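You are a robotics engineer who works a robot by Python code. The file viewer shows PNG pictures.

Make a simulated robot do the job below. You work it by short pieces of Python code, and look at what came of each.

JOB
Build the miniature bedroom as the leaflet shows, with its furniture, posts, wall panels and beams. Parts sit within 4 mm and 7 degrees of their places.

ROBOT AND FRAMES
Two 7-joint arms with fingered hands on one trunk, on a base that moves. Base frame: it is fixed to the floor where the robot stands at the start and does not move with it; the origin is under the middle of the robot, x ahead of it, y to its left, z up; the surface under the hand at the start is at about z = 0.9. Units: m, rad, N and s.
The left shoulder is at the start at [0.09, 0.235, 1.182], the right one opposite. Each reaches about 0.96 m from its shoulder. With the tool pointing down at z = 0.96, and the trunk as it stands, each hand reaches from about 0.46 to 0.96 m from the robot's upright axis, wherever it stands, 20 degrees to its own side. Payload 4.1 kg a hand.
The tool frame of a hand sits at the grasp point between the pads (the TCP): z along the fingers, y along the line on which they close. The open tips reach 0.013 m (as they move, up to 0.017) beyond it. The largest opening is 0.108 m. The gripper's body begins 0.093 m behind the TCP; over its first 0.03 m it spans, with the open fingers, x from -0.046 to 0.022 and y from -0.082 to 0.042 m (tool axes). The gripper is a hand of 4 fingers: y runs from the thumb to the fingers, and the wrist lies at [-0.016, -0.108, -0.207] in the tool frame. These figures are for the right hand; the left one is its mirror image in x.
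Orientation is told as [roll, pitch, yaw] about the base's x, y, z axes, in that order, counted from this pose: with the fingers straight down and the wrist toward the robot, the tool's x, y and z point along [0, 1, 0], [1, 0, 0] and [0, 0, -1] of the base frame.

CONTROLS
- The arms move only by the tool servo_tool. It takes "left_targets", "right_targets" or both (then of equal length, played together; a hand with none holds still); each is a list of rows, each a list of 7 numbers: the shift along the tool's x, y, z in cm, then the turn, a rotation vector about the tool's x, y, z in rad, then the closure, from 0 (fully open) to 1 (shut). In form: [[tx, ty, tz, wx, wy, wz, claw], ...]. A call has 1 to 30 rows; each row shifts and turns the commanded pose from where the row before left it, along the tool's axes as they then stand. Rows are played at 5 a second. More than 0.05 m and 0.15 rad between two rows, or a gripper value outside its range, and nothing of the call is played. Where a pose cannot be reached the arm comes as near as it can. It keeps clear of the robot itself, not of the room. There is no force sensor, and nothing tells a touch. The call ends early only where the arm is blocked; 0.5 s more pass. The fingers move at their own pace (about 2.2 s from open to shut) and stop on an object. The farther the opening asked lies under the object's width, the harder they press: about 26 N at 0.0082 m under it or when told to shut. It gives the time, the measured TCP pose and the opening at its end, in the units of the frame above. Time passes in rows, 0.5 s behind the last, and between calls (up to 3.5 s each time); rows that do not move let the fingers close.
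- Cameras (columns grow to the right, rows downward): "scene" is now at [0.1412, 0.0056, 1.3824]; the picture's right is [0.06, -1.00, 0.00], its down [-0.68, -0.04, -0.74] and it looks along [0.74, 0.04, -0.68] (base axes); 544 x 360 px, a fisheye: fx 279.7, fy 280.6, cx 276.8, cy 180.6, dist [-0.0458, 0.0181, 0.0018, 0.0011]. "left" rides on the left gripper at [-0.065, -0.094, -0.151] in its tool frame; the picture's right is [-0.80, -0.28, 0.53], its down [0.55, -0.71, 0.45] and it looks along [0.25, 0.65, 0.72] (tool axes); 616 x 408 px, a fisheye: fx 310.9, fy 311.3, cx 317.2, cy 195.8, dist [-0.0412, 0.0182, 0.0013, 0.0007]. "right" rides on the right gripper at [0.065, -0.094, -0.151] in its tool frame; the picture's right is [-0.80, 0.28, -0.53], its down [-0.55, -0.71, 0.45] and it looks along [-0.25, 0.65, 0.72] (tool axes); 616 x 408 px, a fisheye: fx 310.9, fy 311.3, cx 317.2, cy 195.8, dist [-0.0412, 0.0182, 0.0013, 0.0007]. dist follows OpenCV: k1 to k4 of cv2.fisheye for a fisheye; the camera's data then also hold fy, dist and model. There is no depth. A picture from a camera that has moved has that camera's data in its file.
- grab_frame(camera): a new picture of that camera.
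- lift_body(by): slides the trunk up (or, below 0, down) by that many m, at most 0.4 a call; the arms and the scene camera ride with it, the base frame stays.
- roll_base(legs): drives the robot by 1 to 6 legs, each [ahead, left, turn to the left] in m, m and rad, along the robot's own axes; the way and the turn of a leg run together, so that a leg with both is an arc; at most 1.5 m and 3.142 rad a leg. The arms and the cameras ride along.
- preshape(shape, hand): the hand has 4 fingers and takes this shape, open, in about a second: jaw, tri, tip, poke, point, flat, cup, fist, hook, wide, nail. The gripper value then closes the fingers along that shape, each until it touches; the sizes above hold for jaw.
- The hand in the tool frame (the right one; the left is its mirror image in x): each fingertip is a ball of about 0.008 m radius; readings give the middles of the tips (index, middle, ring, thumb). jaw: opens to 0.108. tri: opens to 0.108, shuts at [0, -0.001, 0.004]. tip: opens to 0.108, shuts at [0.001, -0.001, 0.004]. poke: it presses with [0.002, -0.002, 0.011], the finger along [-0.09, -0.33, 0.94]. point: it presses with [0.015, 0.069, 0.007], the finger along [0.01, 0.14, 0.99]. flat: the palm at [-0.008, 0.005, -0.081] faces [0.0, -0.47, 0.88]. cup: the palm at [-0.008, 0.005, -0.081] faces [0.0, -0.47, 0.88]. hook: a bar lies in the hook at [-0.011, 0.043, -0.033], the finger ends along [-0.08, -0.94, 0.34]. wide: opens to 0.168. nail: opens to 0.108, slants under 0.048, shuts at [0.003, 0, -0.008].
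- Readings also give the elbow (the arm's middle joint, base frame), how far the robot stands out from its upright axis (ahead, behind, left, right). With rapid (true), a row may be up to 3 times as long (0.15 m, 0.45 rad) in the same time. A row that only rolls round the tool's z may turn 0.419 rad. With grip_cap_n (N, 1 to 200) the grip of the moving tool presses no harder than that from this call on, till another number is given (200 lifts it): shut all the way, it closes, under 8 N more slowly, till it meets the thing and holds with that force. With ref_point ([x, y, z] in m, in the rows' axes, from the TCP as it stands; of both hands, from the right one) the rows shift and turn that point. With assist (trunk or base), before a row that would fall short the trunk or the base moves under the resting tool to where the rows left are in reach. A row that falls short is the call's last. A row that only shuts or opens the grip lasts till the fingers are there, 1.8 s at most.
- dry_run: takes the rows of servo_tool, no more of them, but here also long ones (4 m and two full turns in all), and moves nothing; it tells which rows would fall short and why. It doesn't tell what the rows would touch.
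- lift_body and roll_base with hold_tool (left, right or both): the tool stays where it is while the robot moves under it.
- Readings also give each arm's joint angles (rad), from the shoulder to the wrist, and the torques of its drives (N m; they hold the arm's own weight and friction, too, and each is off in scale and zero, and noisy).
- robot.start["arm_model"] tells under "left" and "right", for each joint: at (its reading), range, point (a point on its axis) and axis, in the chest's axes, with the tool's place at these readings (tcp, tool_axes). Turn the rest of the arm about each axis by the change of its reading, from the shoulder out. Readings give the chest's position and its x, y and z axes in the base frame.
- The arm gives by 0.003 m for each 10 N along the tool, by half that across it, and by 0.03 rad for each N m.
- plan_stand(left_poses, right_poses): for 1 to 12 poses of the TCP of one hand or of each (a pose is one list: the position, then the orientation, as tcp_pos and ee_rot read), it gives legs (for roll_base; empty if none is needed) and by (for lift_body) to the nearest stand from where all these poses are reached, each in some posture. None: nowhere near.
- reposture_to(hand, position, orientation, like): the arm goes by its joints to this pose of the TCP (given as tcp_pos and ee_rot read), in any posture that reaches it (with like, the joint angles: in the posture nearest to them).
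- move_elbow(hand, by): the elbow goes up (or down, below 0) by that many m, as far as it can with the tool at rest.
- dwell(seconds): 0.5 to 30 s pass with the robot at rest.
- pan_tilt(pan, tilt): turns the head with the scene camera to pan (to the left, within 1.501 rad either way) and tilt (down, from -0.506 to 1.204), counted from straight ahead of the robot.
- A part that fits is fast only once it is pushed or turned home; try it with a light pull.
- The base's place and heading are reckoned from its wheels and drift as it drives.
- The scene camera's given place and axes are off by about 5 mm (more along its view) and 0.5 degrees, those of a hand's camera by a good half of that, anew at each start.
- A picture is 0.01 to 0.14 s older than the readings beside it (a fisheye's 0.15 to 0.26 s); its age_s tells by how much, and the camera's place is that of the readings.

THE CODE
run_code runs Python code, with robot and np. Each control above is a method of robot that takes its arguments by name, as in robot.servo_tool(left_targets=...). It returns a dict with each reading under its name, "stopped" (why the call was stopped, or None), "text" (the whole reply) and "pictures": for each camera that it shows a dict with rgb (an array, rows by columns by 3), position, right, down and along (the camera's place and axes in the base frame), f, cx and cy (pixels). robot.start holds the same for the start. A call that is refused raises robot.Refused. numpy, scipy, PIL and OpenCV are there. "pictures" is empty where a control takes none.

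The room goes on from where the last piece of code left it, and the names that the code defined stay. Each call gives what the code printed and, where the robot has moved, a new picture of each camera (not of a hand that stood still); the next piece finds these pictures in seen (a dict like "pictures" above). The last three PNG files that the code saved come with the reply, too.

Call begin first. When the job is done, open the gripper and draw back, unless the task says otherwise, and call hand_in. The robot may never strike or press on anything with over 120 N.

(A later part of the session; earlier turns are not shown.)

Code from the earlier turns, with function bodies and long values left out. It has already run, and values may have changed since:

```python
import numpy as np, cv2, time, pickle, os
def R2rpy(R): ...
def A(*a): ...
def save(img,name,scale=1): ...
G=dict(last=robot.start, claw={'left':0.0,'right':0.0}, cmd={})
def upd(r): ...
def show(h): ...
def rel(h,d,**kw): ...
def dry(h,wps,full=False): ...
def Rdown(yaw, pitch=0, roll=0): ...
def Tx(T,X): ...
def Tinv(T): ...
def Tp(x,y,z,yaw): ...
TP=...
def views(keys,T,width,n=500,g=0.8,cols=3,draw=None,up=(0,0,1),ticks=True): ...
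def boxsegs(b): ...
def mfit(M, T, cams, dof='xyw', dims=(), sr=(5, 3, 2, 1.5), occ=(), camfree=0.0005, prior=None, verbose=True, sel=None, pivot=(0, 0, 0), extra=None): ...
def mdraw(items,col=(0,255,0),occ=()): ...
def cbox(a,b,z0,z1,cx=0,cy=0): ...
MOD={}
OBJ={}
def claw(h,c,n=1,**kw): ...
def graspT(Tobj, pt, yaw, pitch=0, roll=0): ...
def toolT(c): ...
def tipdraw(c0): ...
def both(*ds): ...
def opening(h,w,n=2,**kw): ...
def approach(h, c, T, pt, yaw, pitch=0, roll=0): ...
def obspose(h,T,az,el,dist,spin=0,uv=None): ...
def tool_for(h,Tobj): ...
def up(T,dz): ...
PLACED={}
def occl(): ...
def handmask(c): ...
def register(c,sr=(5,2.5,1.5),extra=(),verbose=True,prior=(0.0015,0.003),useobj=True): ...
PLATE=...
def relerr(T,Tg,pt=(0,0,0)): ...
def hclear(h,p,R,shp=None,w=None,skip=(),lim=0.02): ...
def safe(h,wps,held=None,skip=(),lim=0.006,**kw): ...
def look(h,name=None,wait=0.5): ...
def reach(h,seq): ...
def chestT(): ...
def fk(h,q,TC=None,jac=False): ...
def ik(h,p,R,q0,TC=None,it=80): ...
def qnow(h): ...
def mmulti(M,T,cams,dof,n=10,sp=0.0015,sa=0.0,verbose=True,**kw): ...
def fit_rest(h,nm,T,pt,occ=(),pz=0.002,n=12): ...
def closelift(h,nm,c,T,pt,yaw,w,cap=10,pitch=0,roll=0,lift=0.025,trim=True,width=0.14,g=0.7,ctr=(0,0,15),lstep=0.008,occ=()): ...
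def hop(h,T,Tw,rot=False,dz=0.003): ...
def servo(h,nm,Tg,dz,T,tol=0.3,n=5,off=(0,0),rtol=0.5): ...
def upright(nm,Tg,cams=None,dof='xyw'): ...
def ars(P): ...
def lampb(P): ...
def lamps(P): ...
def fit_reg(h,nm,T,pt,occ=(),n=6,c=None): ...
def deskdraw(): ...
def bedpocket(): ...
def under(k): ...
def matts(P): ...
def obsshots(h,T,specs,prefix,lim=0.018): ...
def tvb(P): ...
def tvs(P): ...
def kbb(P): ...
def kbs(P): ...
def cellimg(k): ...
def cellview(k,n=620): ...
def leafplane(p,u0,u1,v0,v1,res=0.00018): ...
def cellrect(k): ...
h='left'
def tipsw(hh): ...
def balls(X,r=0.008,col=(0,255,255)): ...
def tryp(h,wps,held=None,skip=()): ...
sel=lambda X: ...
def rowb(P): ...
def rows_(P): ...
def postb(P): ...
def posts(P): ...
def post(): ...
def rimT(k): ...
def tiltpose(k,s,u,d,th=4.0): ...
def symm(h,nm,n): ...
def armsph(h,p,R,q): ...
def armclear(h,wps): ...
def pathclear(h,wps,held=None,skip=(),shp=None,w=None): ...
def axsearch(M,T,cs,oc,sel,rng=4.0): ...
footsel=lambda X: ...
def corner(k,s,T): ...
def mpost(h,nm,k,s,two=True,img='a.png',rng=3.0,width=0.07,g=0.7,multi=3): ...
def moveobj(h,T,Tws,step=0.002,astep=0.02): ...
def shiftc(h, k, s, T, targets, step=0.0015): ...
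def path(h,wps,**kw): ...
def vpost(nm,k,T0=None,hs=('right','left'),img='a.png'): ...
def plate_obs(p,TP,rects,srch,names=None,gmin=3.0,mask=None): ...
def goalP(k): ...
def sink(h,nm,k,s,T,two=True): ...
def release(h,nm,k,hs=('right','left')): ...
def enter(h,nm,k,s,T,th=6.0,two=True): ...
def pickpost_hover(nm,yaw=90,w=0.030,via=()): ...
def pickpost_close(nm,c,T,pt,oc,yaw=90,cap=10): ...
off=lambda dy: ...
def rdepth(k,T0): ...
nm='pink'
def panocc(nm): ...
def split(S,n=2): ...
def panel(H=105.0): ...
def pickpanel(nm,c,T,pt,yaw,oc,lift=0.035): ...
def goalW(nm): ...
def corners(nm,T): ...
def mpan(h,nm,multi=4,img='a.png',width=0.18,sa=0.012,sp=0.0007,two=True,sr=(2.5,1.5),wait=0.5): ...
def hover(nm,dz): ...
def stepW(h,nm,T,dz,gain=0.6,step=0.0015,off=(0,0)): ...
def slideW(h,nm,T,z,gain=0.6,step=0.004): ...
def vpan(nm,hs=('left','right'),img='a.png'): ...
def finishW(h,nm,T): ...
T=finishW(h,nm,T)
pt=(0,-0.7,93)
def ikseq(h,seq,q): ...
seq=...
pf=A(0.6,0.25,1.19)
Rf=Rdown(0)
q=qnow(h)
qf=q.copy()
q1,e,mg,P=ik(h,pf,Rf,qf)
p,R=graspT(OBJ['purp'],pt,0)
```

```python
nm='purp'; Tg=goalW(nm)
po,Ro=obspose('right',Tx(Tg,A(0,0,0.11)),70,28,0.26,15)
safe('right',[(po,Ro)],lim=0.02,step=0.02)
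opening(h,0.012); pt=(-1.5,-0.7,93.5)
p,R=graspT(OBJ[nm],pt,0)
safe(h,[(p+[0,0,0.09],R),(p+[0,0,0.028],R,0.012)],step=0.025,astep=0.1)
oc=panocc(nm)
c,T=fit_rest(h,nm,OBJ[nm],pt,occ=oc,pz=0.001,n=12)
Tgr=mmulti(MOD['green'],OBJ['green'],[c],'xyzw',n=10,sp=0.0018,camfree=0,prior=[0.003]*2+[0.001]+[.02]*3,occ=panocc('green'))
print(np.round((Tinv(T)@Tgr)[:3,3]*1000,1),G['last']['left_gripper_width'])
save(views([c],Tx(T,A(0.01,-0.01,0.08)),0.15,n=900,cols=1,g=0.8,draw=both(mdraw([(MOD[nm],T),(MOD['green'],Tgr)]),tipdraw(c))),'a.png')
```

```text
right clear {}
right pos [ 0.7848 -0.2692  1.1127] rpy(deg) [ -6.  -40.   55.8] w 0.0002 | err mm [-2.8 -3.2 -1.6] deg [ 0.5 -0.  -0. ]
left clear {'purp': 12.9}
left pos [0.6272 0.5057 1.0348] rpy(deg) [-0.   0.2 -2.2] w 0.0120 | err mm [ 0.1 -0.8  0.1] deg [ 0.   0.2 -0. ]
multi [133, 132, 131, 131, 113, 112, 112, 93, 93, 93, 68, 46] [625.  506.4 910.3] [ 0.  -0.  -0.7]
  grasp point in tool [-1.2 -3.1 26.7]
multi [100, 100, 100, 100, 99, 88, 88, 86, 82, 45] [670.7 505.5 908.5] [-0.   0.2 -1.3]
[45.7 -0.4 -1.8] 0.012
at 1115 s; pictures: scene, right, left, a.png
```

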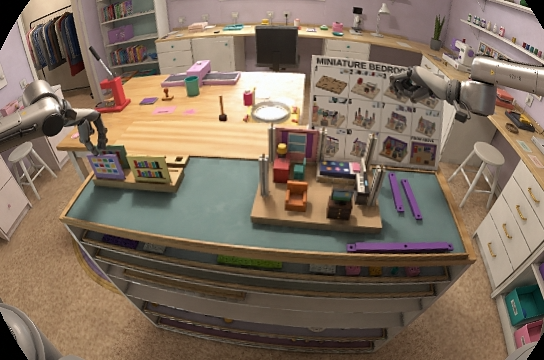

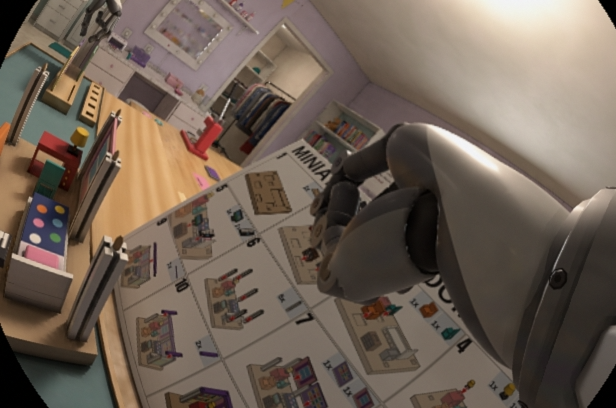

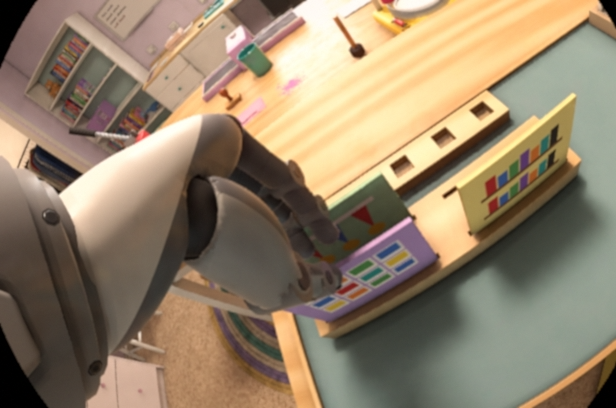

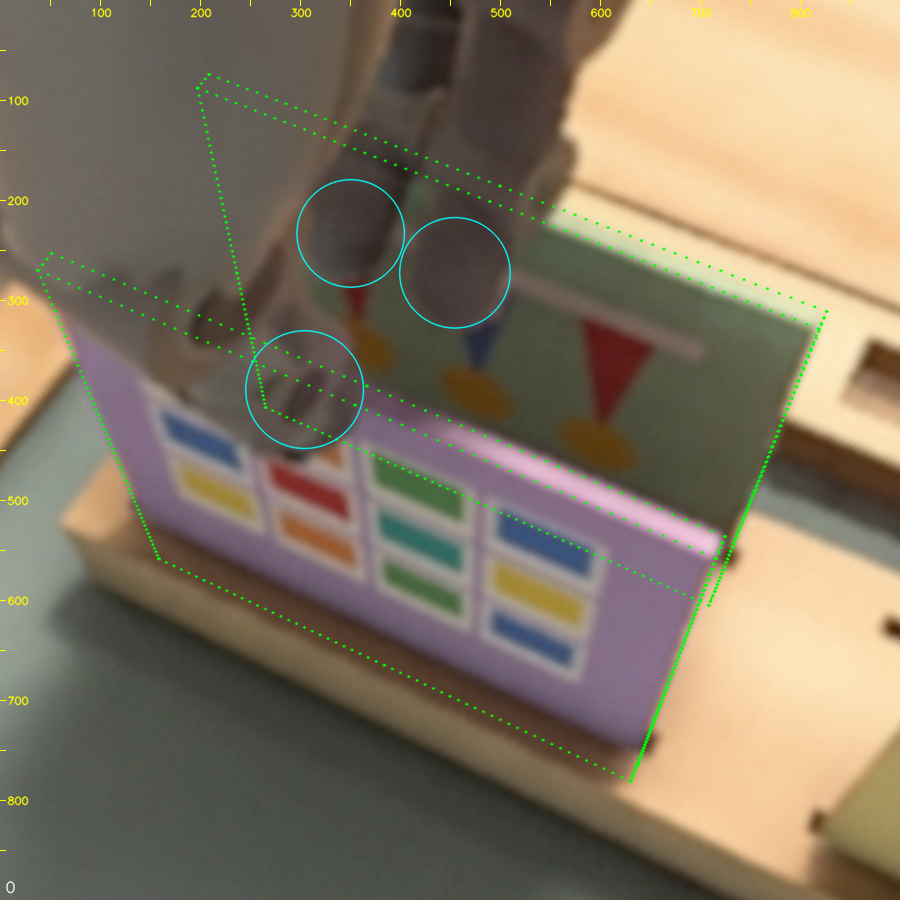

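```python
def trio(which):
    def bx(P): return [cbox(3.8,114.4,0,103.8,{'purp':0,'green':P['sx'],'yel':0}[w],{'purp':0,'green':0,'yel':-P['sy']}[w]) for w in which]
    return dict(P=dict(sx=44,sy=150.5),boxes=bx,segs=lambda P:split(sum([boxsegs(b) for b in bx(P)],[])))
TR=trio(['purp','green','yel']); selz=lambda X:X[:,2]>26
def fit_trio(c,T0,n=8):
    T=mmulti(TR,T0,[c],'xyzw',n=n,sp=0.0015,camfree=0,prior=[0.003]*3+[.01]*3,sel=selz)
    return mfit(TR,T,[c],'xyzw',sr=(1.5,1.2),camfree=0,prior=[0.003]*3+[.01]*3,sel=selz)
T=fit_trio(c,OBJ['purp']@Tp(-0.002,0,0,0),12)
print('grasp point in tool',np.round(Tx(Tinv(toolT(c))@T,np.array(pt)*0.001)*1000-[0,0,3.7],1))
save(views([c],Tx(T,A(0.01,-0.07,0.08)),0.3,n=1100,cols=1,g=0.8,draw=both(mdraw([(TR,T)]),tipdraw(c))),'a.png')
```

```text
multi [356, 356, 356, 356, 356, 356, 356, 356, 217, 206, 205, 190] [624.7 506.5 911.5] [ 0.  -0.  -1.3]
fit [624.6 506.5 911.6] [ 0.  -0.  -1.3] sd {'x': 0.1, 'y': 0.04, 'z': 0.14, 'w': 0.03} {} n/med [(478, 0.17)]
grasp point in tool [-1.1 -3.6 25.5]
at 1115 s; pictures: a.png
```

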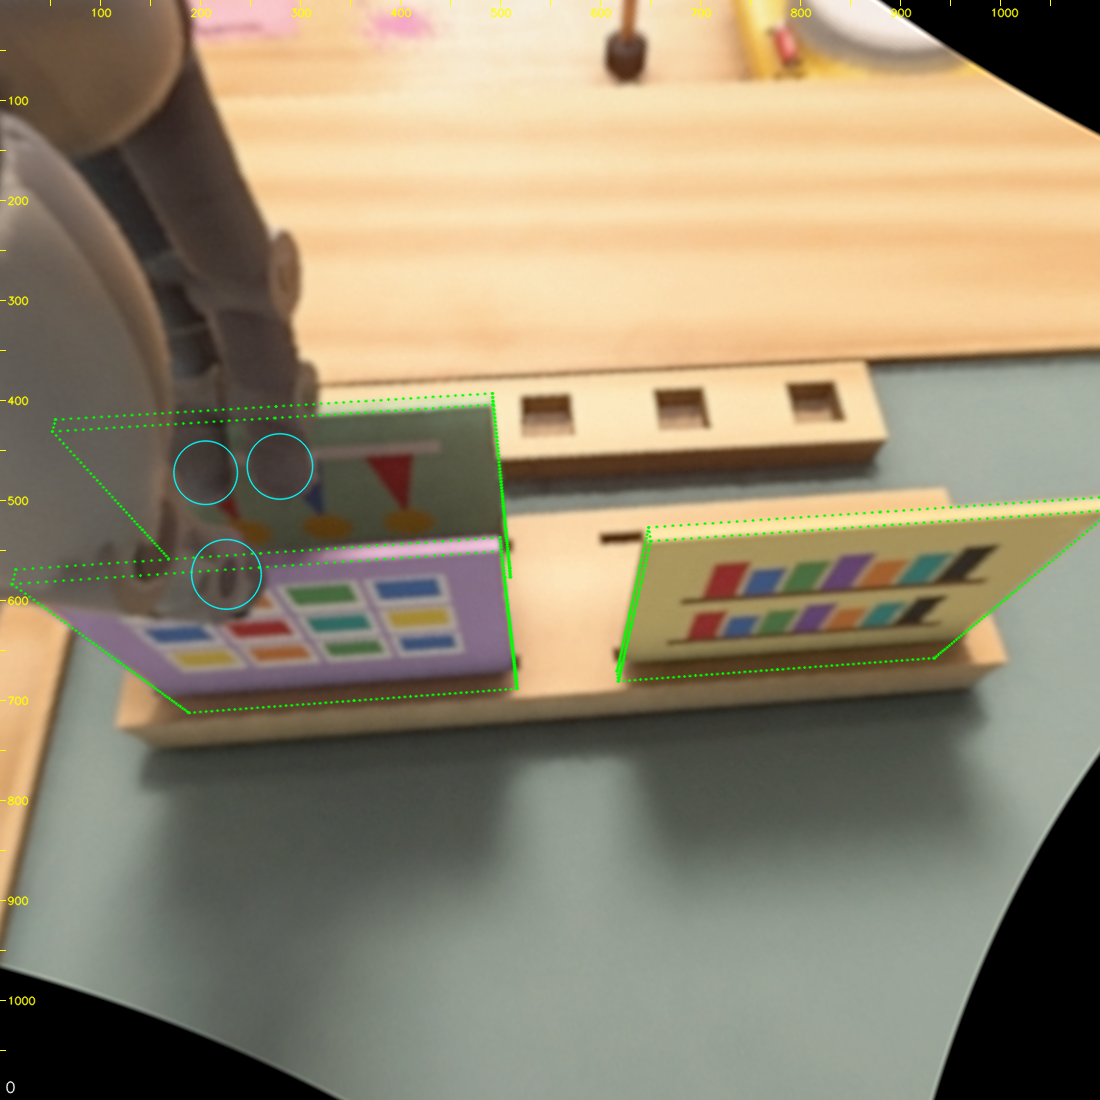

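```python
def gerr(c,T,pt): return Tx(Tinv(toolT(c))@T,np.array(pt)*0.001)*1000-[0,0,3.7]
def downto(c,T,pt,dz,gain=0.8,fit=fit_trio):
    p,R=approach(h,c,T,pt,0); p0,_=G['cmd'][h]; p1=p0+(p-p0)*gain; p1[2]=p[2]+dz
    path(h,[(A(p1[0],p1[1],p0[2]+(p1[2]-p0[2])*0.25),R),(p1,R)],step=0.004,quiet=True)
    c=look(h); c['mask']=handmask(c); T=fit(c,T,4); print('  grasp point in tool',np.round(gerr(c,T,pt),1)); return c,T
c,T=downto(c,T,pt,0.019)
c,T=downto(c,T,pt,0.009,gain=0.6)
save(views([c],Tx(T,A(0.01,-0.01,0.09)),0.12,n=800,cols=1,g=0.8,draw=both(mdraw([(TR,T)]),tipdraw(c))),'a.png')
```

```text
multi [324, 324, 323, 323] [623.9 507.6 911.9] [ 0.  -0.  -1.2]
fit [623.9 507.6 912. ] [ 0.  -0.  -1.2] sd {'x': 0.1, 'y': 0.05, 'z': 0.14, 'w': 0.03} {} n/med [(446, 0.21)]
  grasp point in tool [-0.2 -1.6 19.8]
multi [302, 302, 302, 210] [624.3 506.6 911.9] [ 0.  -0.  -1.3]
fit [624.2 506.5 911.9] [ 0.  -0.  -1.3] sd {'x': 0.13, 'y': 0.05, 'z': 0.14, 'w': 0.03} {} n/med [(425, 0.23)]
  grasp point in tool [0.6 0.  9.5]
at 1118 s; pictures: scene, left, a.png
```

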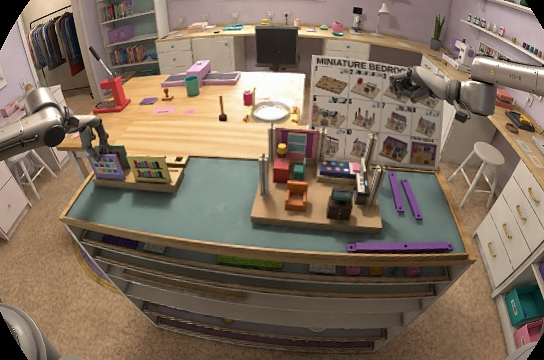

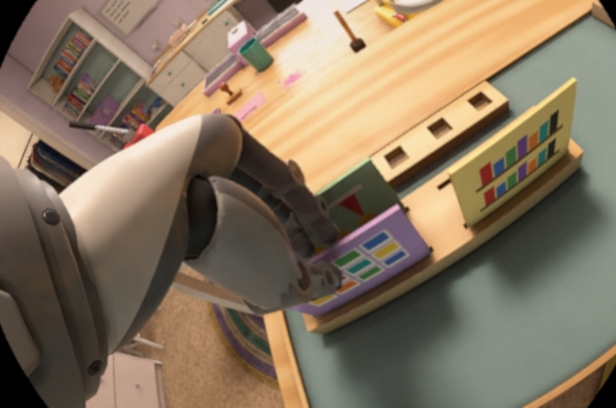

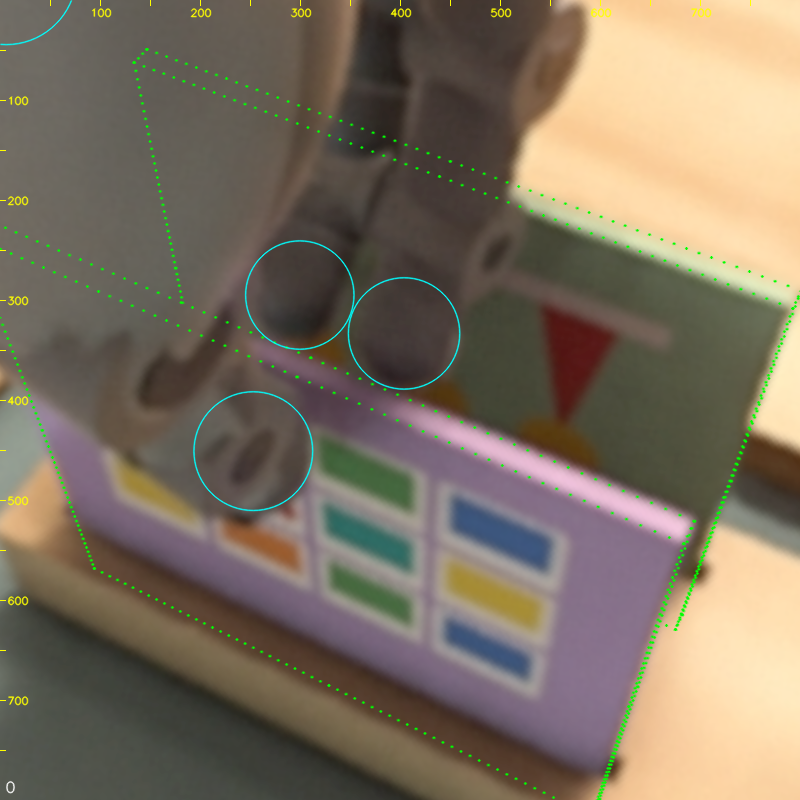

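```python
rel(h,[0,0,-0.0105],step=0.003,quiet=True)
c=look(h); c['mask']=handmask(c); T=fit_trio(c,T,4); print('  grasp point in tool',np.round(gerr(c,T,pt),1))
OBJ['green']=T@Tp(0.044,0,0,0); OBJ['yel']=T@Tp(0,-0.1505,0,0)
closelift(h,nm,c,T,pt,0,0.004,cap=200,lift=0.035,trim=False,width=0.15,ctr=(0,-10,65),g=0.8,occ=oc,lstep=0.006)
```

```text
multi [320, 319, 319, 319] [625.1 507.1 911.5] [ 0.  -0.  -1.4]
fit [625.  507.1 911.5] [ 0.  -0.  -1.4] sd {'x': 0.14, 'y': 0.04, 'z': 0.13, 'w': 0.04} {} n/med [(445, 0.21)]
  grasp point in tool [ 0.7  0.2 -1.9]
  width 0.0005
multi [93, 92, 92, 88, 80, 78, 76, 27] [621.7 505.5 910.2] [-0.3  0.9 -0.7]
  tips in obj [[5.2, -10.1, 92.3], [6.2, 8.8, 94.2], [-4.2, 26.2, 167.1], [-7.5, -1.0, 92.8]]
multi [141, 134, 134, 134, 121, 86] [620.6 503.3 947.3] [-1.3  1.9 -3.6]
  slip [-1.1 -1.1  0.5 -0.8  1.1 -3.1] width 0.0005
at 1124 s; pictures: scene, left, b.png
```

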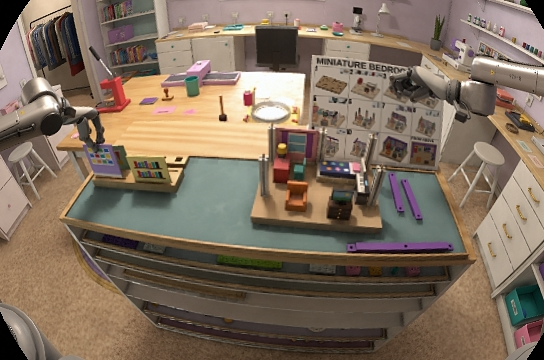

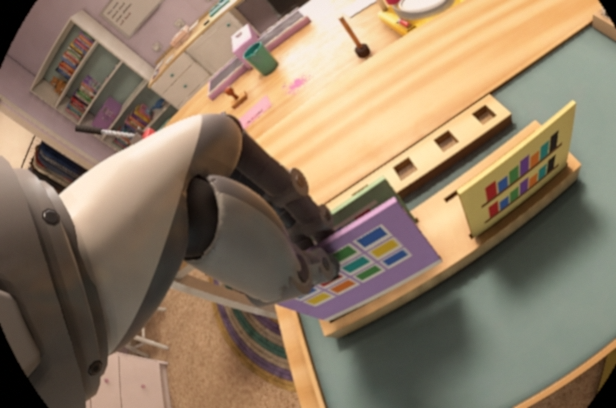

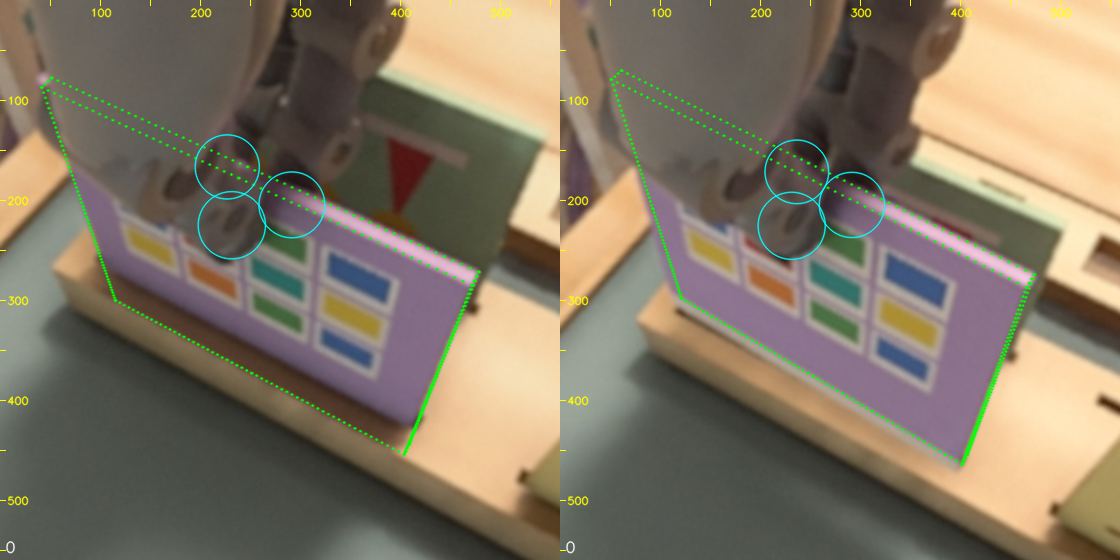

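```python
p0,Ra=G['cmd'][h]
p,R=tool_for(h,hover(nm,30))
safe(h,[(A(p0[0],p0[1],1.15),None,0.015),(A(0.66,0.3,1.18),None),(A(0.69,0.0,1.185),R),(p+[0,0,0.012],R),(p,R,0.008)],held=nm,step=0.02,astep=0.1)
print(qnow(h),G['last']['left_elbow'])
T=mpan(h,nm,multi=16,sp=0.0015,sa=0.025,sr=(4,2.5,1.5))
print(dry(h,[tool_for(h,hover(nm,10)),tool_for(h,Tg)]))
```

```text
left clear {'held-p4': 16.7, 'held-p2': 17.0}
left pos [ 0.707  -0.1399  1.1632] rpy(deg) [ 1.4 -2.2 -1.6] w 0.0014 | err mm [ 0.3  0.6 -0.2] deg [-0.1 -0.2  0.1]
[ 1.957  0.389 -1.436  1.401  1.3   -1.395  1.436] [0.4429, 0.1908, 1.3398]
purp +corner [-11.8   1.3  33.7] -corner [-3.7  1.6 30.9] rot [1.3 2.4 4.1] | slip [-2.3 -0.3  2.4  1.3  2.5  4.3] sc 345
every row is in reach
left fingertips at the last pose, as now bent (base frame): [[0.714, -0.151, 1.023], [0.716, -0.129, 1.024], [0.703, -0.112, 1.097], [0.701, -0.14, 1.024]]
at 1136 s; pictures: scene, left, a.png
```

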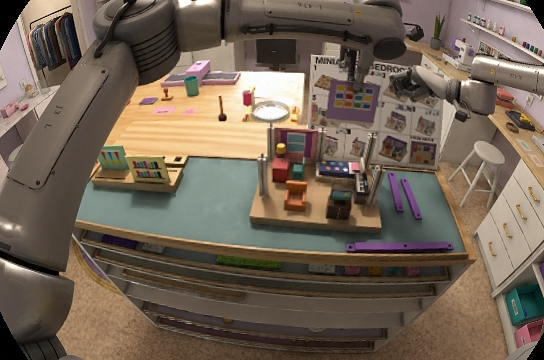

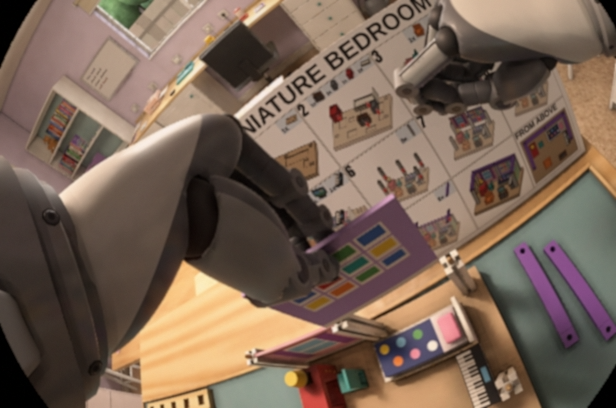

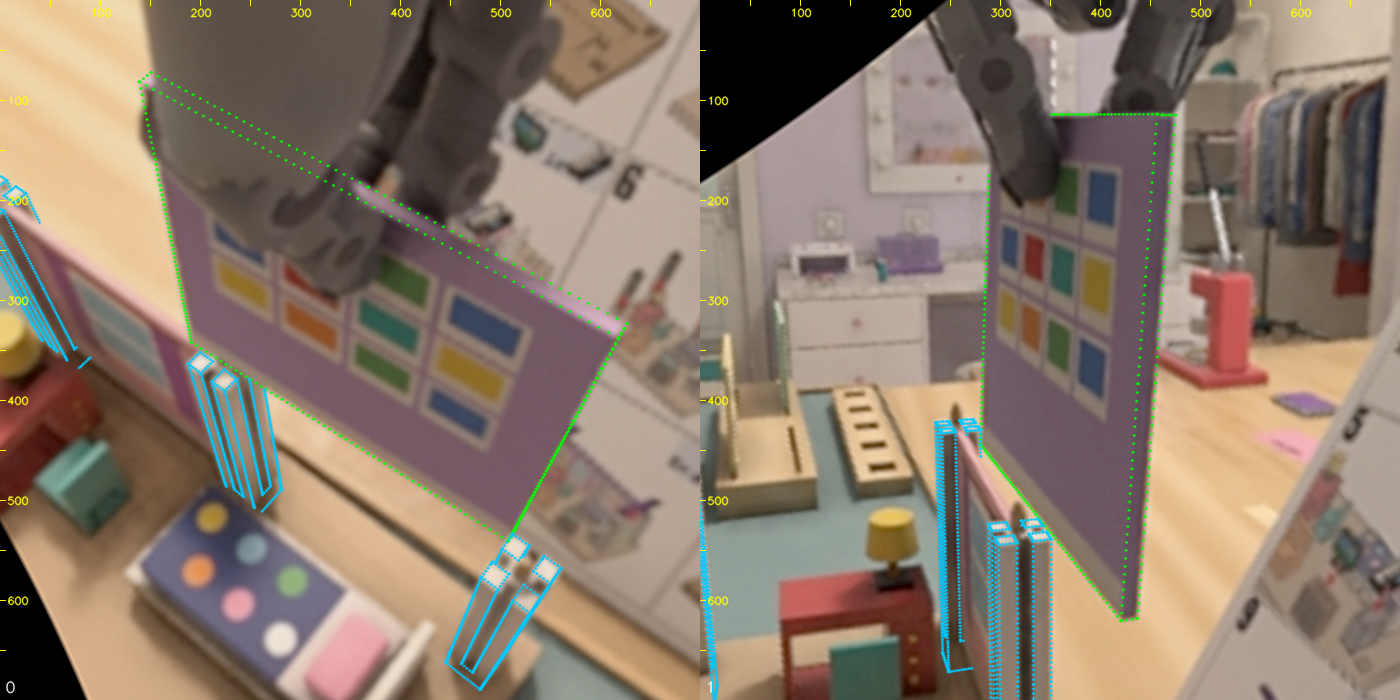

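```python
def lineup(h,nm,T):
    moveobj(h,T,[hover(nm,28),hover(nm,20)],step=0.004,astep=0.03); T=mpan(h,nm,img=None)
    if np.abs(relerr(T,goalW(nm))[3:]).max()>0.45:
        moveobj(h,T,[hover(nm,18),hover(nm,15)],step=0.003); T=mpan(h,nm,img=None)
    stepW(h,nm,T,8,gain=0.7,step=0.003); T=mpan(h,nm,img=None)
    stepW(h,nm,T,2.5,step=0.002); T=mpan(h,nm); return T
T=lineup(h,nm,T)
```

```text
purp +corner [ 2.6 -1.  19.3] -corner [-1.4 -0.9 21.8] rot [-1.2  1.8 -2. ] | slip [ 2.6  0.4  0.  -1.4  1.6 -1.8] sc 282
purp +corner [ 0.6 -0.9 15.9] -corner [-0.2 -0.9 15.5] rot [ 0.2 -0.  -0.4] | slip [ 0.1 -0.1 -0.1  0.3 -0.1 -0.1] sc 251
purp +corner [-4.8  2.8  7.8] -corner [-0.3  3.   4.5] rot [1.7 0.6 2.3] | slip [-0.9  0.7 -0.8  1.4  0.6  2.6] sc 186
purp +corner [-5.1 -0.8  5. ] -corner [ 1.3 -0.6  4. ] rot [0.5 0.4 3.2] | slip [-1.5 -0.4  0.8 -1.2 -0.1  1. ] sc 314
at 1144 s; pictures: scene, left, a.png
```

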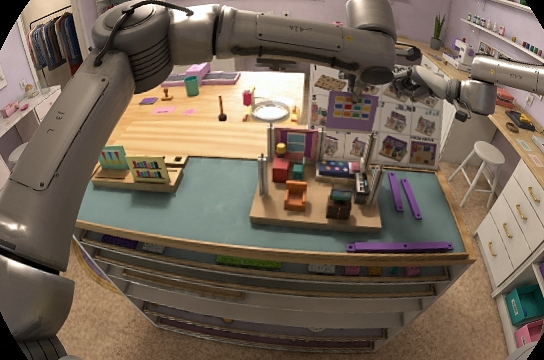

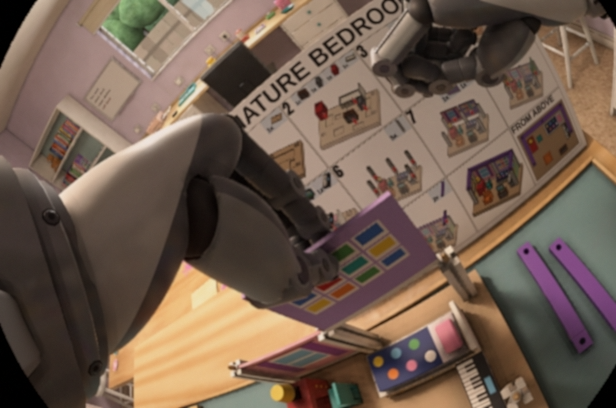

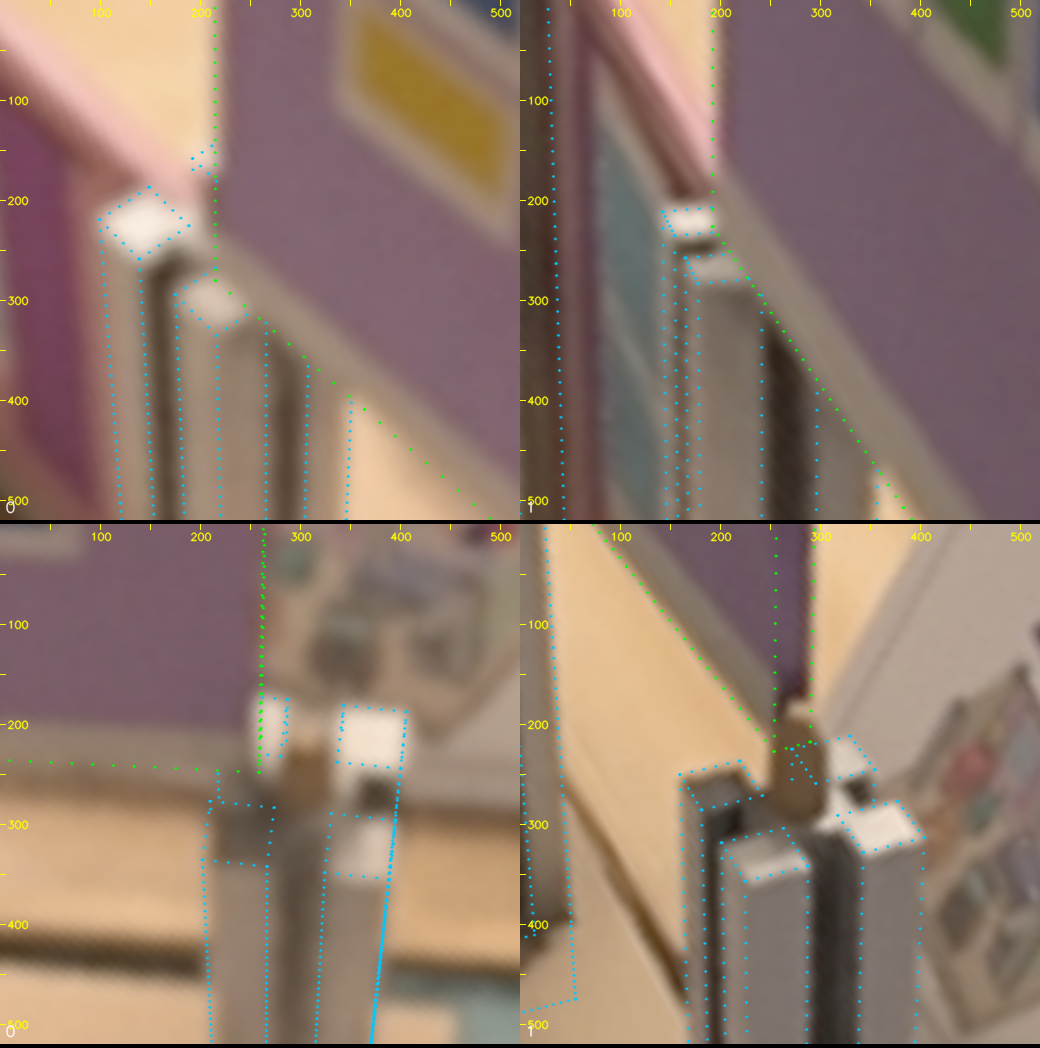

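```python
for i in range(5):
    T=mpan(h,nm,multi=8,sp=0.001,sa=0.02,sr=(4,2.5,1.5),wait=0.7); print(G['last']['left_fingertips'],G['last']['left_gripper_width'])
```

```text
purp +corner [-6.5 -0.4  5.1] -corner [ 2.5 -0.   3.9] rot [0.6 0.3 4.5] | slip [-0.2  0.4 -0.1  0.1 -0.1  1.3] sc 321
[[-0.0072, 0.006, 0.0044], [0.0099, 0.0046, 0.003], [0.027, -0.0035, -0.0705], [-0.0013, -0.0079, 0.0024]] 0.0005
purp +corner [-6.5 -0.4  5.1] -corner [ 2.5 -0.   3.9] rot [0.6 0.3 4.5] | slip [-0. -0. -0.  0. -0.  0.] sc 329
[[-0.0072, 0.006, 0.0044], [0.0099, 0.0046, 0.003], [0.027, -0.0035, -0.0705], [-0.0013, -0.0079, 0.0024]] 0.0005
purp +corner [-6.5 -0.4  5. ] -corner [ 2.5 -0.   3.8] rot [0.6 0.3 4.5] | slip [-0. -0. -0. -0. -0.  0.] sc 323
[[-0.006, 0.0065, 0.0038], [0.0099, 0.0046, 0.003], [0.027, -0.0035, -0.0705], [-0.0013, -0.0079, 0.0024]] 0.0009
purp +corner [-8.1 -5.2  2.5] -corner [ 0.5 -4.8  6.8] rot [-2.2  0.8  4.3] | slip [-1.1  0.3  0.2 -2.9  0.5 -0.2] sc 162
[[-0.0108, 0.0038, 0.0041], [0.0086, 0.0068, 0.0042], [0.027, -0.0035, -0.0705], [-0.0013, -0.0079, 0.0024]] 0.0006
purp +corner [-5.  -5.2  2.8] -corner [-3.4 -5.1  7.1] rot [-2.2  2.6  0.7] | slip [ 2.4 -0.8  0.2  0.1  1.9 -3.6] sc 222
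[[-0.0103, 0.0059, 0.0032], [0.0107, 0.0073, 0.0043], [0.027, -0.0035, -0.0705], [-0.0013, -0.0079, 0.0024]] 0.0012
at 1147 s; pictures: scene, a.png
```

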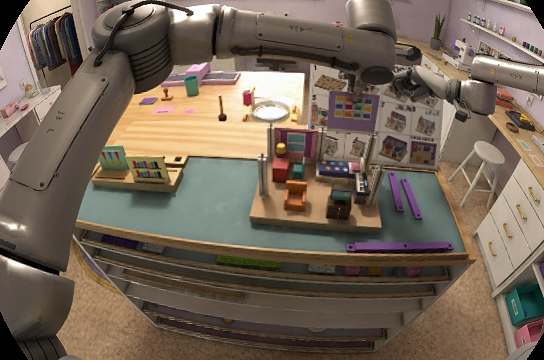

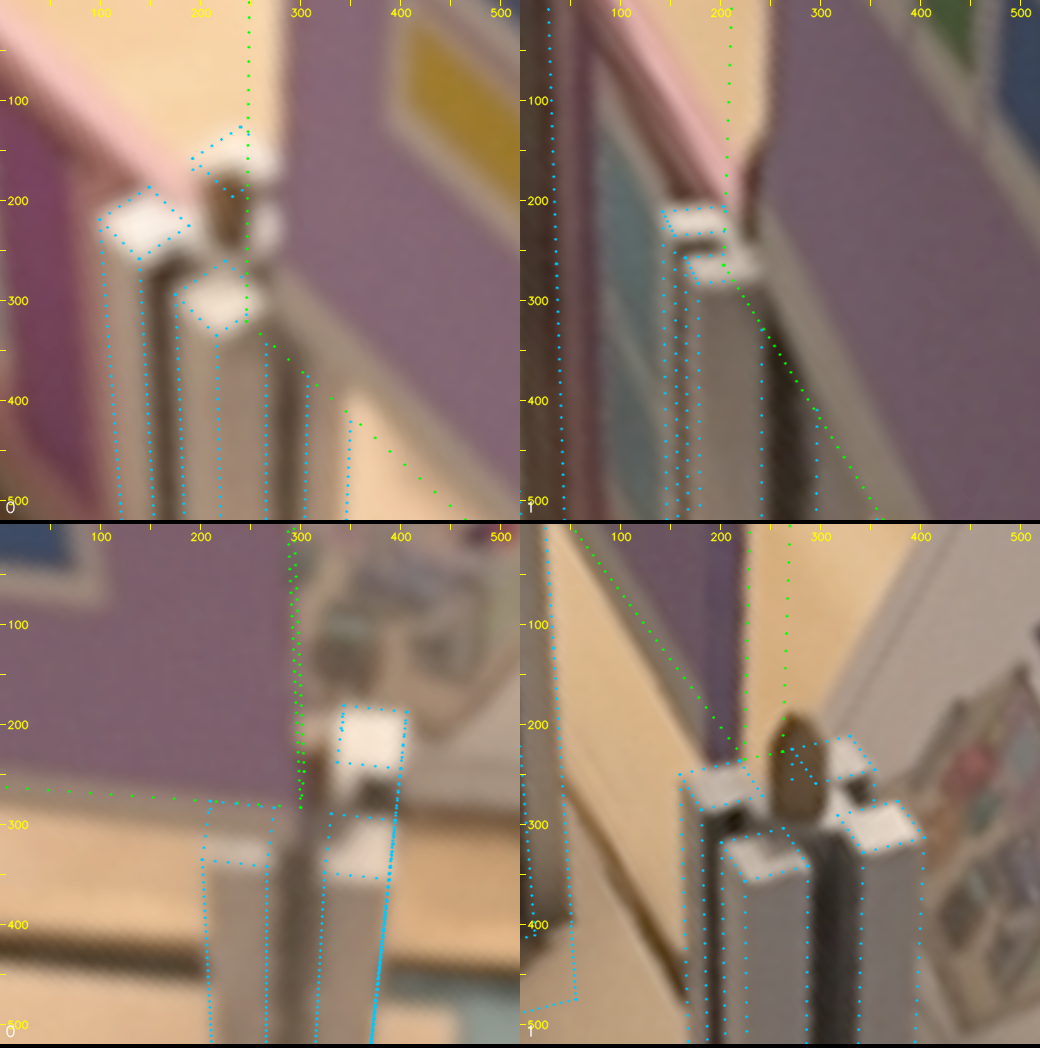

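```python
rel(h,[0,0,0.018],step=0.005,quiet=True)
claw(h,1.0,2,grip_cap_n=12)
for i in range(6):
    T=mpan(h,nm,multi=14,sp=0.001,sa=0.035,sr=(4,2.5,1.5),wait=0.8); print(G['last']['left_fingertips'],G['last']['left_gripper_width'])
```

```text
purp +corner [ 0.4 -6.  19.5] -corner [-1.9 -5.9 23.1] rot [-1.8  1.1 -1.2] | slip [ 1.1 -0.  -0.6  0.5 -1.5 -1.9] sc 237
[[-0.01, 0.006, 0.004], [0.0087, 0.0074, 0.0039], [0.027, -0.0035, -0.0705], [-0.0009, -0.0094, 0.003]] 0.0012
purp +corner [-0.3 -6.2 20.1] -corner [-6.5 -6.  23.2] rot [-1.5  1.3 -3.1] | slip [-2.3 -0.6  0.3  0.3  0.2 -1.9] sc 297
[[-0.01, 0.006, 0.004], [0.0087, 0.0074, 0.0039], [0.027, -0.0035, -0.0705], [-0.0009, -0.0094, 0.003]] 0.002
purp +corner [ 0.4 -6.1 20. ] -corner [-5.9 -5.9 23. ] rot [-1.5  0.8 -3.2] | slip [-0.1  0.  -0.1  0.1 -0.4 -0. ] sc 339
[[-0.01, 0.006, 0.004], [0.0087, 0.0074, 0.0039], [0.027, -0.0035, -0.0705], [-0.0009, -0.0094, 0.003]] 0.0017
purp +corner [-0.6 -6.5 19.6] -corner [-4.8 -6.3 23.2] rot [-1.8  0.7 -2.1] | slip [-0.1  0.1 -0.1 -0.3 -0.1  1. ] sc 295
[[-0.01, 0.006, 0.004], [0.0104, 0.0072, 0.004], [0.027, -0.0035, -0.0705], [-0.0009, -0.0094, 0.003]] 0.0015
purp +corner [ 0.2 -5.6 20.2] -corner [-3.5 -5.5 22.6] rot [-1.2  0.  -1.9] | slip [-0.  -0.   0.   0.5 -0.7  0.2] sc 337
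[[-0.01, 0.006, 0.004], [0.0104, 0.0072, 0.004], [0.027, -0.0035, -0.0705], [-0.0009, -0.0094, 0.003]] 0.0009
purp +corner [ 0.3 -5.7 20.1] -corner [-3.3 -5.6 22.8] rot [-1.3 -0.1 -1.8] | slip [-0.   0.   0.1 -0.1 -0.1  0.1] sc 336
[[-0.01, 0.006, 0.004], [0.0104, 0.0072, 0.004], [0.027, -0.0035, -0.0705], [-0.0009, -0.0094, 0.003]] 0.0014
at 1154 s; pictures: scene, left, a.png
```

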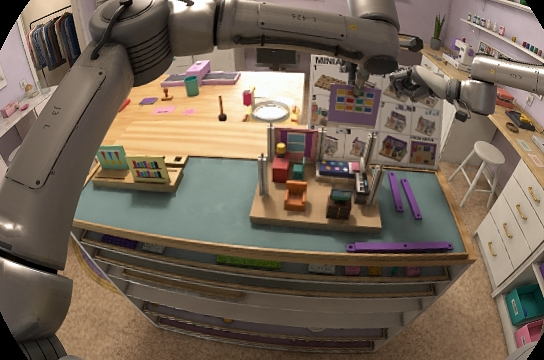

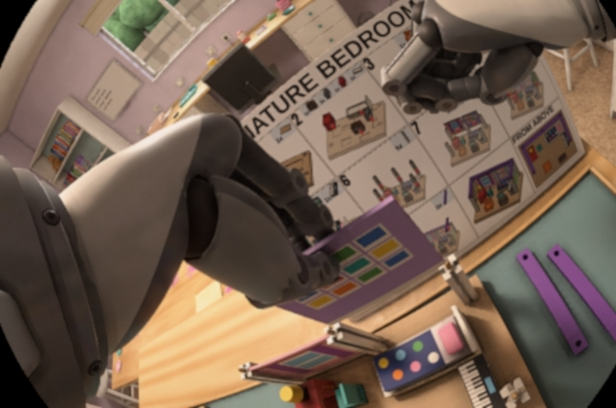

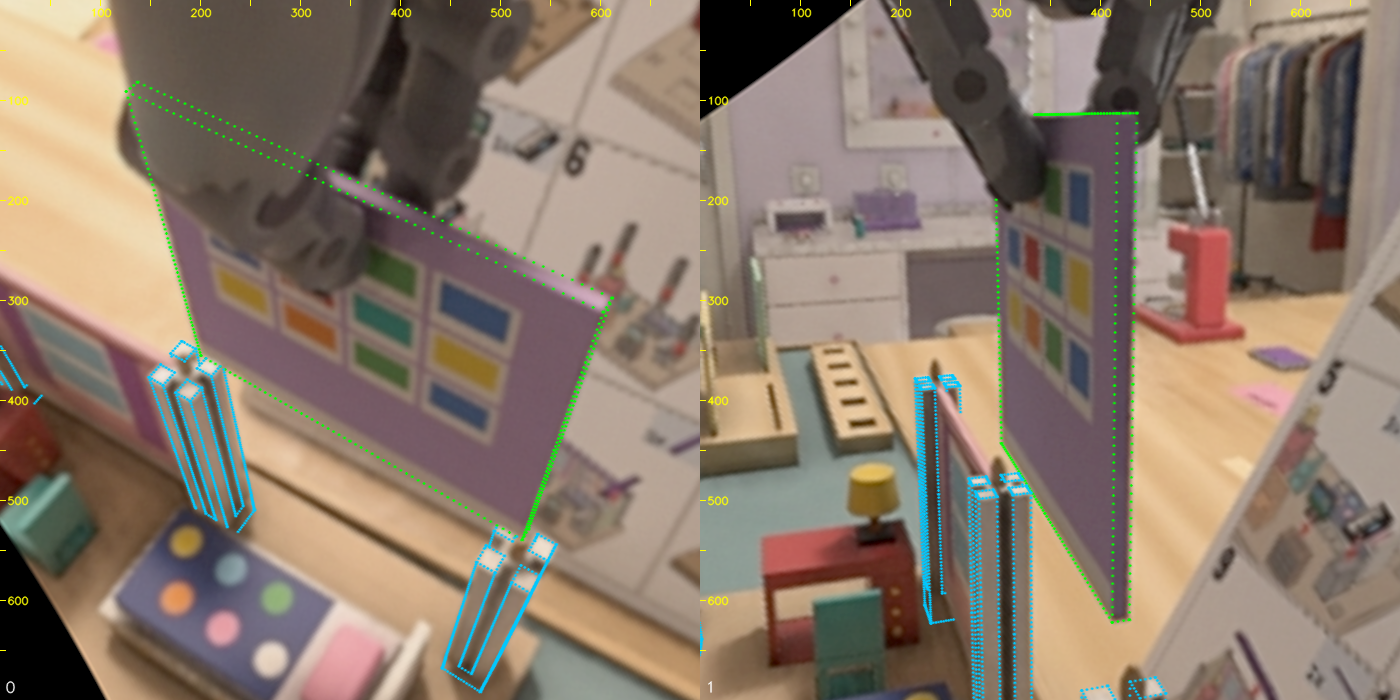

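```python
for i in range(6):
    T=mpan(h,nm,multi=6,sp=0.0007,sa=0.02,sr=(4,2.5,1.5),wait=2.0,img=None); print(G['last']['left_fingertips'],G['last']['left_gripper_width'])
```

```text
purp +corner [ 2.6 -5.2 20.6] -corner [-3.1 -5.  22.3] rot [-0.9 -0.7 -2.9] | slip [ 0.3 -0.2  0.   0.5 -0.6 -1.1] sc 348
[[-0.01, 0.006, 0.004], [0.009, 0.0075, 0.0038], [0.027, -0.0035, -0.0705], [-0.0009, -0.0094, 0.003]] 0.0017
purp +corner [ 2.7 -5.3 20.6] -corner [-3.1 -5.1 22.4] rot [-0.9 -0.7 -2.9] | slip [-0.   0.  -0.  -0.1 -0.  -0. ] sc 348
[[-0.01, 0.006, 0.004], [0.009, 0.0075, 0.0038], [0.027, -0.0035, -0.0705], [-0.0009, -0.0094, 0.003]] 0.0016
purp +corner [ 2.7 -5.4 20.6] -corner [-3.1 -5.2 22.4] rot [-1.  -0.7 -2.9] | slip [ 0. -0. -0. -0. -0.  0.] sc 354
[[-0.01, 0.006, 0.004], [0.009, 0.0075, 0.0038], [0.027, -0.0035, -0.0705], [-0.0009, -0.0094, 0.003]] 0.0016
purp +corner [ 2.7 -5.3 20.6] -corner [-3.1 -5.1 22.4] rot [-0.9 -0.7 -2.9] | slip [0. 0. 0. 0. 0. 0.] sc 351
[[-0.01, 0.006, 0.004], [0.009, 0.0075, 0.0038], [0.027, -0.0035, -0.0705], [-0.0009, -0.0094, 0.003]] 0.0016
purp +corner [ 2.7 -5.3 20.6] -corner [-3.1 -5.1 22.4] rot [-0.9 -0.7 -2.9] | slip [ 0. -0.  0.  0.  0.  0.] sc 348
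[[-0.01, 0.006, 0.004], [0.009, 0.0075, 0.0038], [0.027, -0.0035, -0.0705], [-0.0009, -0.0094, 0.003]] 0.0016
purp +corner [ 1.7 -5.9 20.1] -corner [-2.6 -5.8 22.7] rot [-1.3 -0.6 -2.2] | slip [-0.2 -0.  -0.1 -0.4  0.1  0.7] sc 345
[[-0.01, 0.006, 0.004], [0.009, 0.0075, 0.0038], [0.027, -0.0035, -0.0705], [-0.0009, -0.0094, 0.003]] 0.0012
at 1166 s; pictures: scene
```

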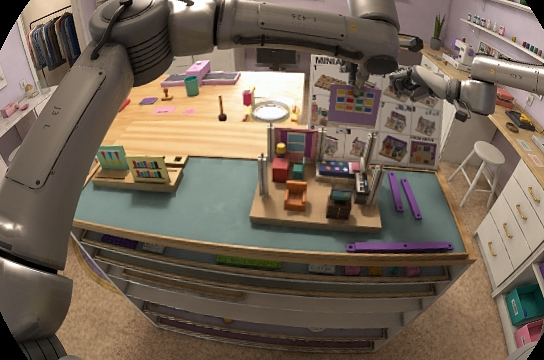

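```python
def insertW(h,nm,T,n=12):
    mp=lambda img=None:mpan(h,nm,multi=6,sp=0.0007,sa=0.02,sr=(4,2.5,1.5),img=img)
    for i in range(n):
        a,b=corners(nm,T); m=(a+b)/2; e=relerr(T,goalW(nm)); lo=min(a[2],b[2])
        if lo>13 and (np.abs(m[:2]).max()>1.8 or np.abs(e[3:]).max()>0.8):
            moveobj(h,T,[hover(nm,m[2]),hover(nm,max(15.5,m[2]-4))],step=0.003,astep=0.03)
        elif lo>6: 
            moveobj(h,T,[hover(nm,m[2]-1.5),hover(nm,4)],step=0.003) if abs(e[5])>0.3 or abs(e[3])>0.6 else stepW(h,nm,T,3,step=0.003)
        elif abs(a[0]-b[0])<0.9 and abs(m[0])<0.8 and abs(m[1])<1.0 and abs(a[2]-b[2])<1.6:
            stepW(h,nm,T,-3); T=mp('a.png'); a,b=corners(nm,T)
            if max(a[2],b[2])<-1.3: print('in the grooves'); return T,True
            if min(a[2],b[2])<-1.3: print('one corner in'); return T,False
            rel(h,[0,0,0.007],step=0.003,quiet=True)
        elif abs(a[0]-b[0])>=0.9 or abs(a[2]-b[2])>=1.6:
            e2=relerr(T,hover(nm,0)); Tw=goalW(nm)@Tp(e2[0]*0.0003,e2[1]*0.0003,0.105,0)
            moveobj(h,T,[up(Tw,0.006),up(Tw,0.003)],step=0.003)
        else:
            p,Rh=G['cmd'][h]; lat=goalW(nm)[:3,:3]@A(-m[0],-m[1],0)*0.0007
            path(h,[(p+lat+[0,0,(5.5-m[2])*0.001],Rh),(p+lat+[0,0,(2.5-m[2])*0.001],Rh)],step=0.003,quiet=True)
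        T=mp()
    return T,False
T=mpan(h,nm,multi=6,sp=0.0007,sa=0.02,sr=(4,2.5,1.5),img=None)
T,ok=insertW(h,nm,T)
```

```text
purp +corner [ 1.7 -5.9 20.1] -corner [-2.6 -5.8 22.7] rot [-1.3 -0.6 -2.2] | slip [-0.  0.  0. -0. -0. -0.] sc 348
purp +corner [ 1.4  1.5 17.8] -corner [ 1.6  1.5 17.1] rot [ 0.4 -0.3  0.1] | slip [ 0.1 -0.2  0.2  0.2  0.   0. ] sc 311
purp +corner [-0.2  1.8  5. ] -corner [1.5 1.8 2.4] rot [ 1.3 -0.9  0.9] | slip [-0.2 -0.1  0.1  0.9 -0.5  0.8] sc 325
purp +corner [-0.2  0.1  2.5] -corner [-1.5  0.1  3.2] rot [-0.4  0.3 -0.6] | slip [ 0.1 -0.1 -0.2 -0.3  0.1 -0.7] sc 337
purp +corner [-0.2 -0.6  3.3] -corner [-0.4 -0.6  3.6] rot [-0.2 -0.  -0.1] | slip [ 0.1 -0.1 -0.1  0.1  0.   0. ] sc 328
purp +corner [ 0.5  0.4 -3.7] -corner [ 0.2  0.4 -2.9] rot [-0.4 -0.1 -0.1] | slip [-0.3 -0.1  0.4 -0.3 -0.1 -0. ] sc 339
in the grooves
at 1176 s; pictures: scene, left, a.png
```

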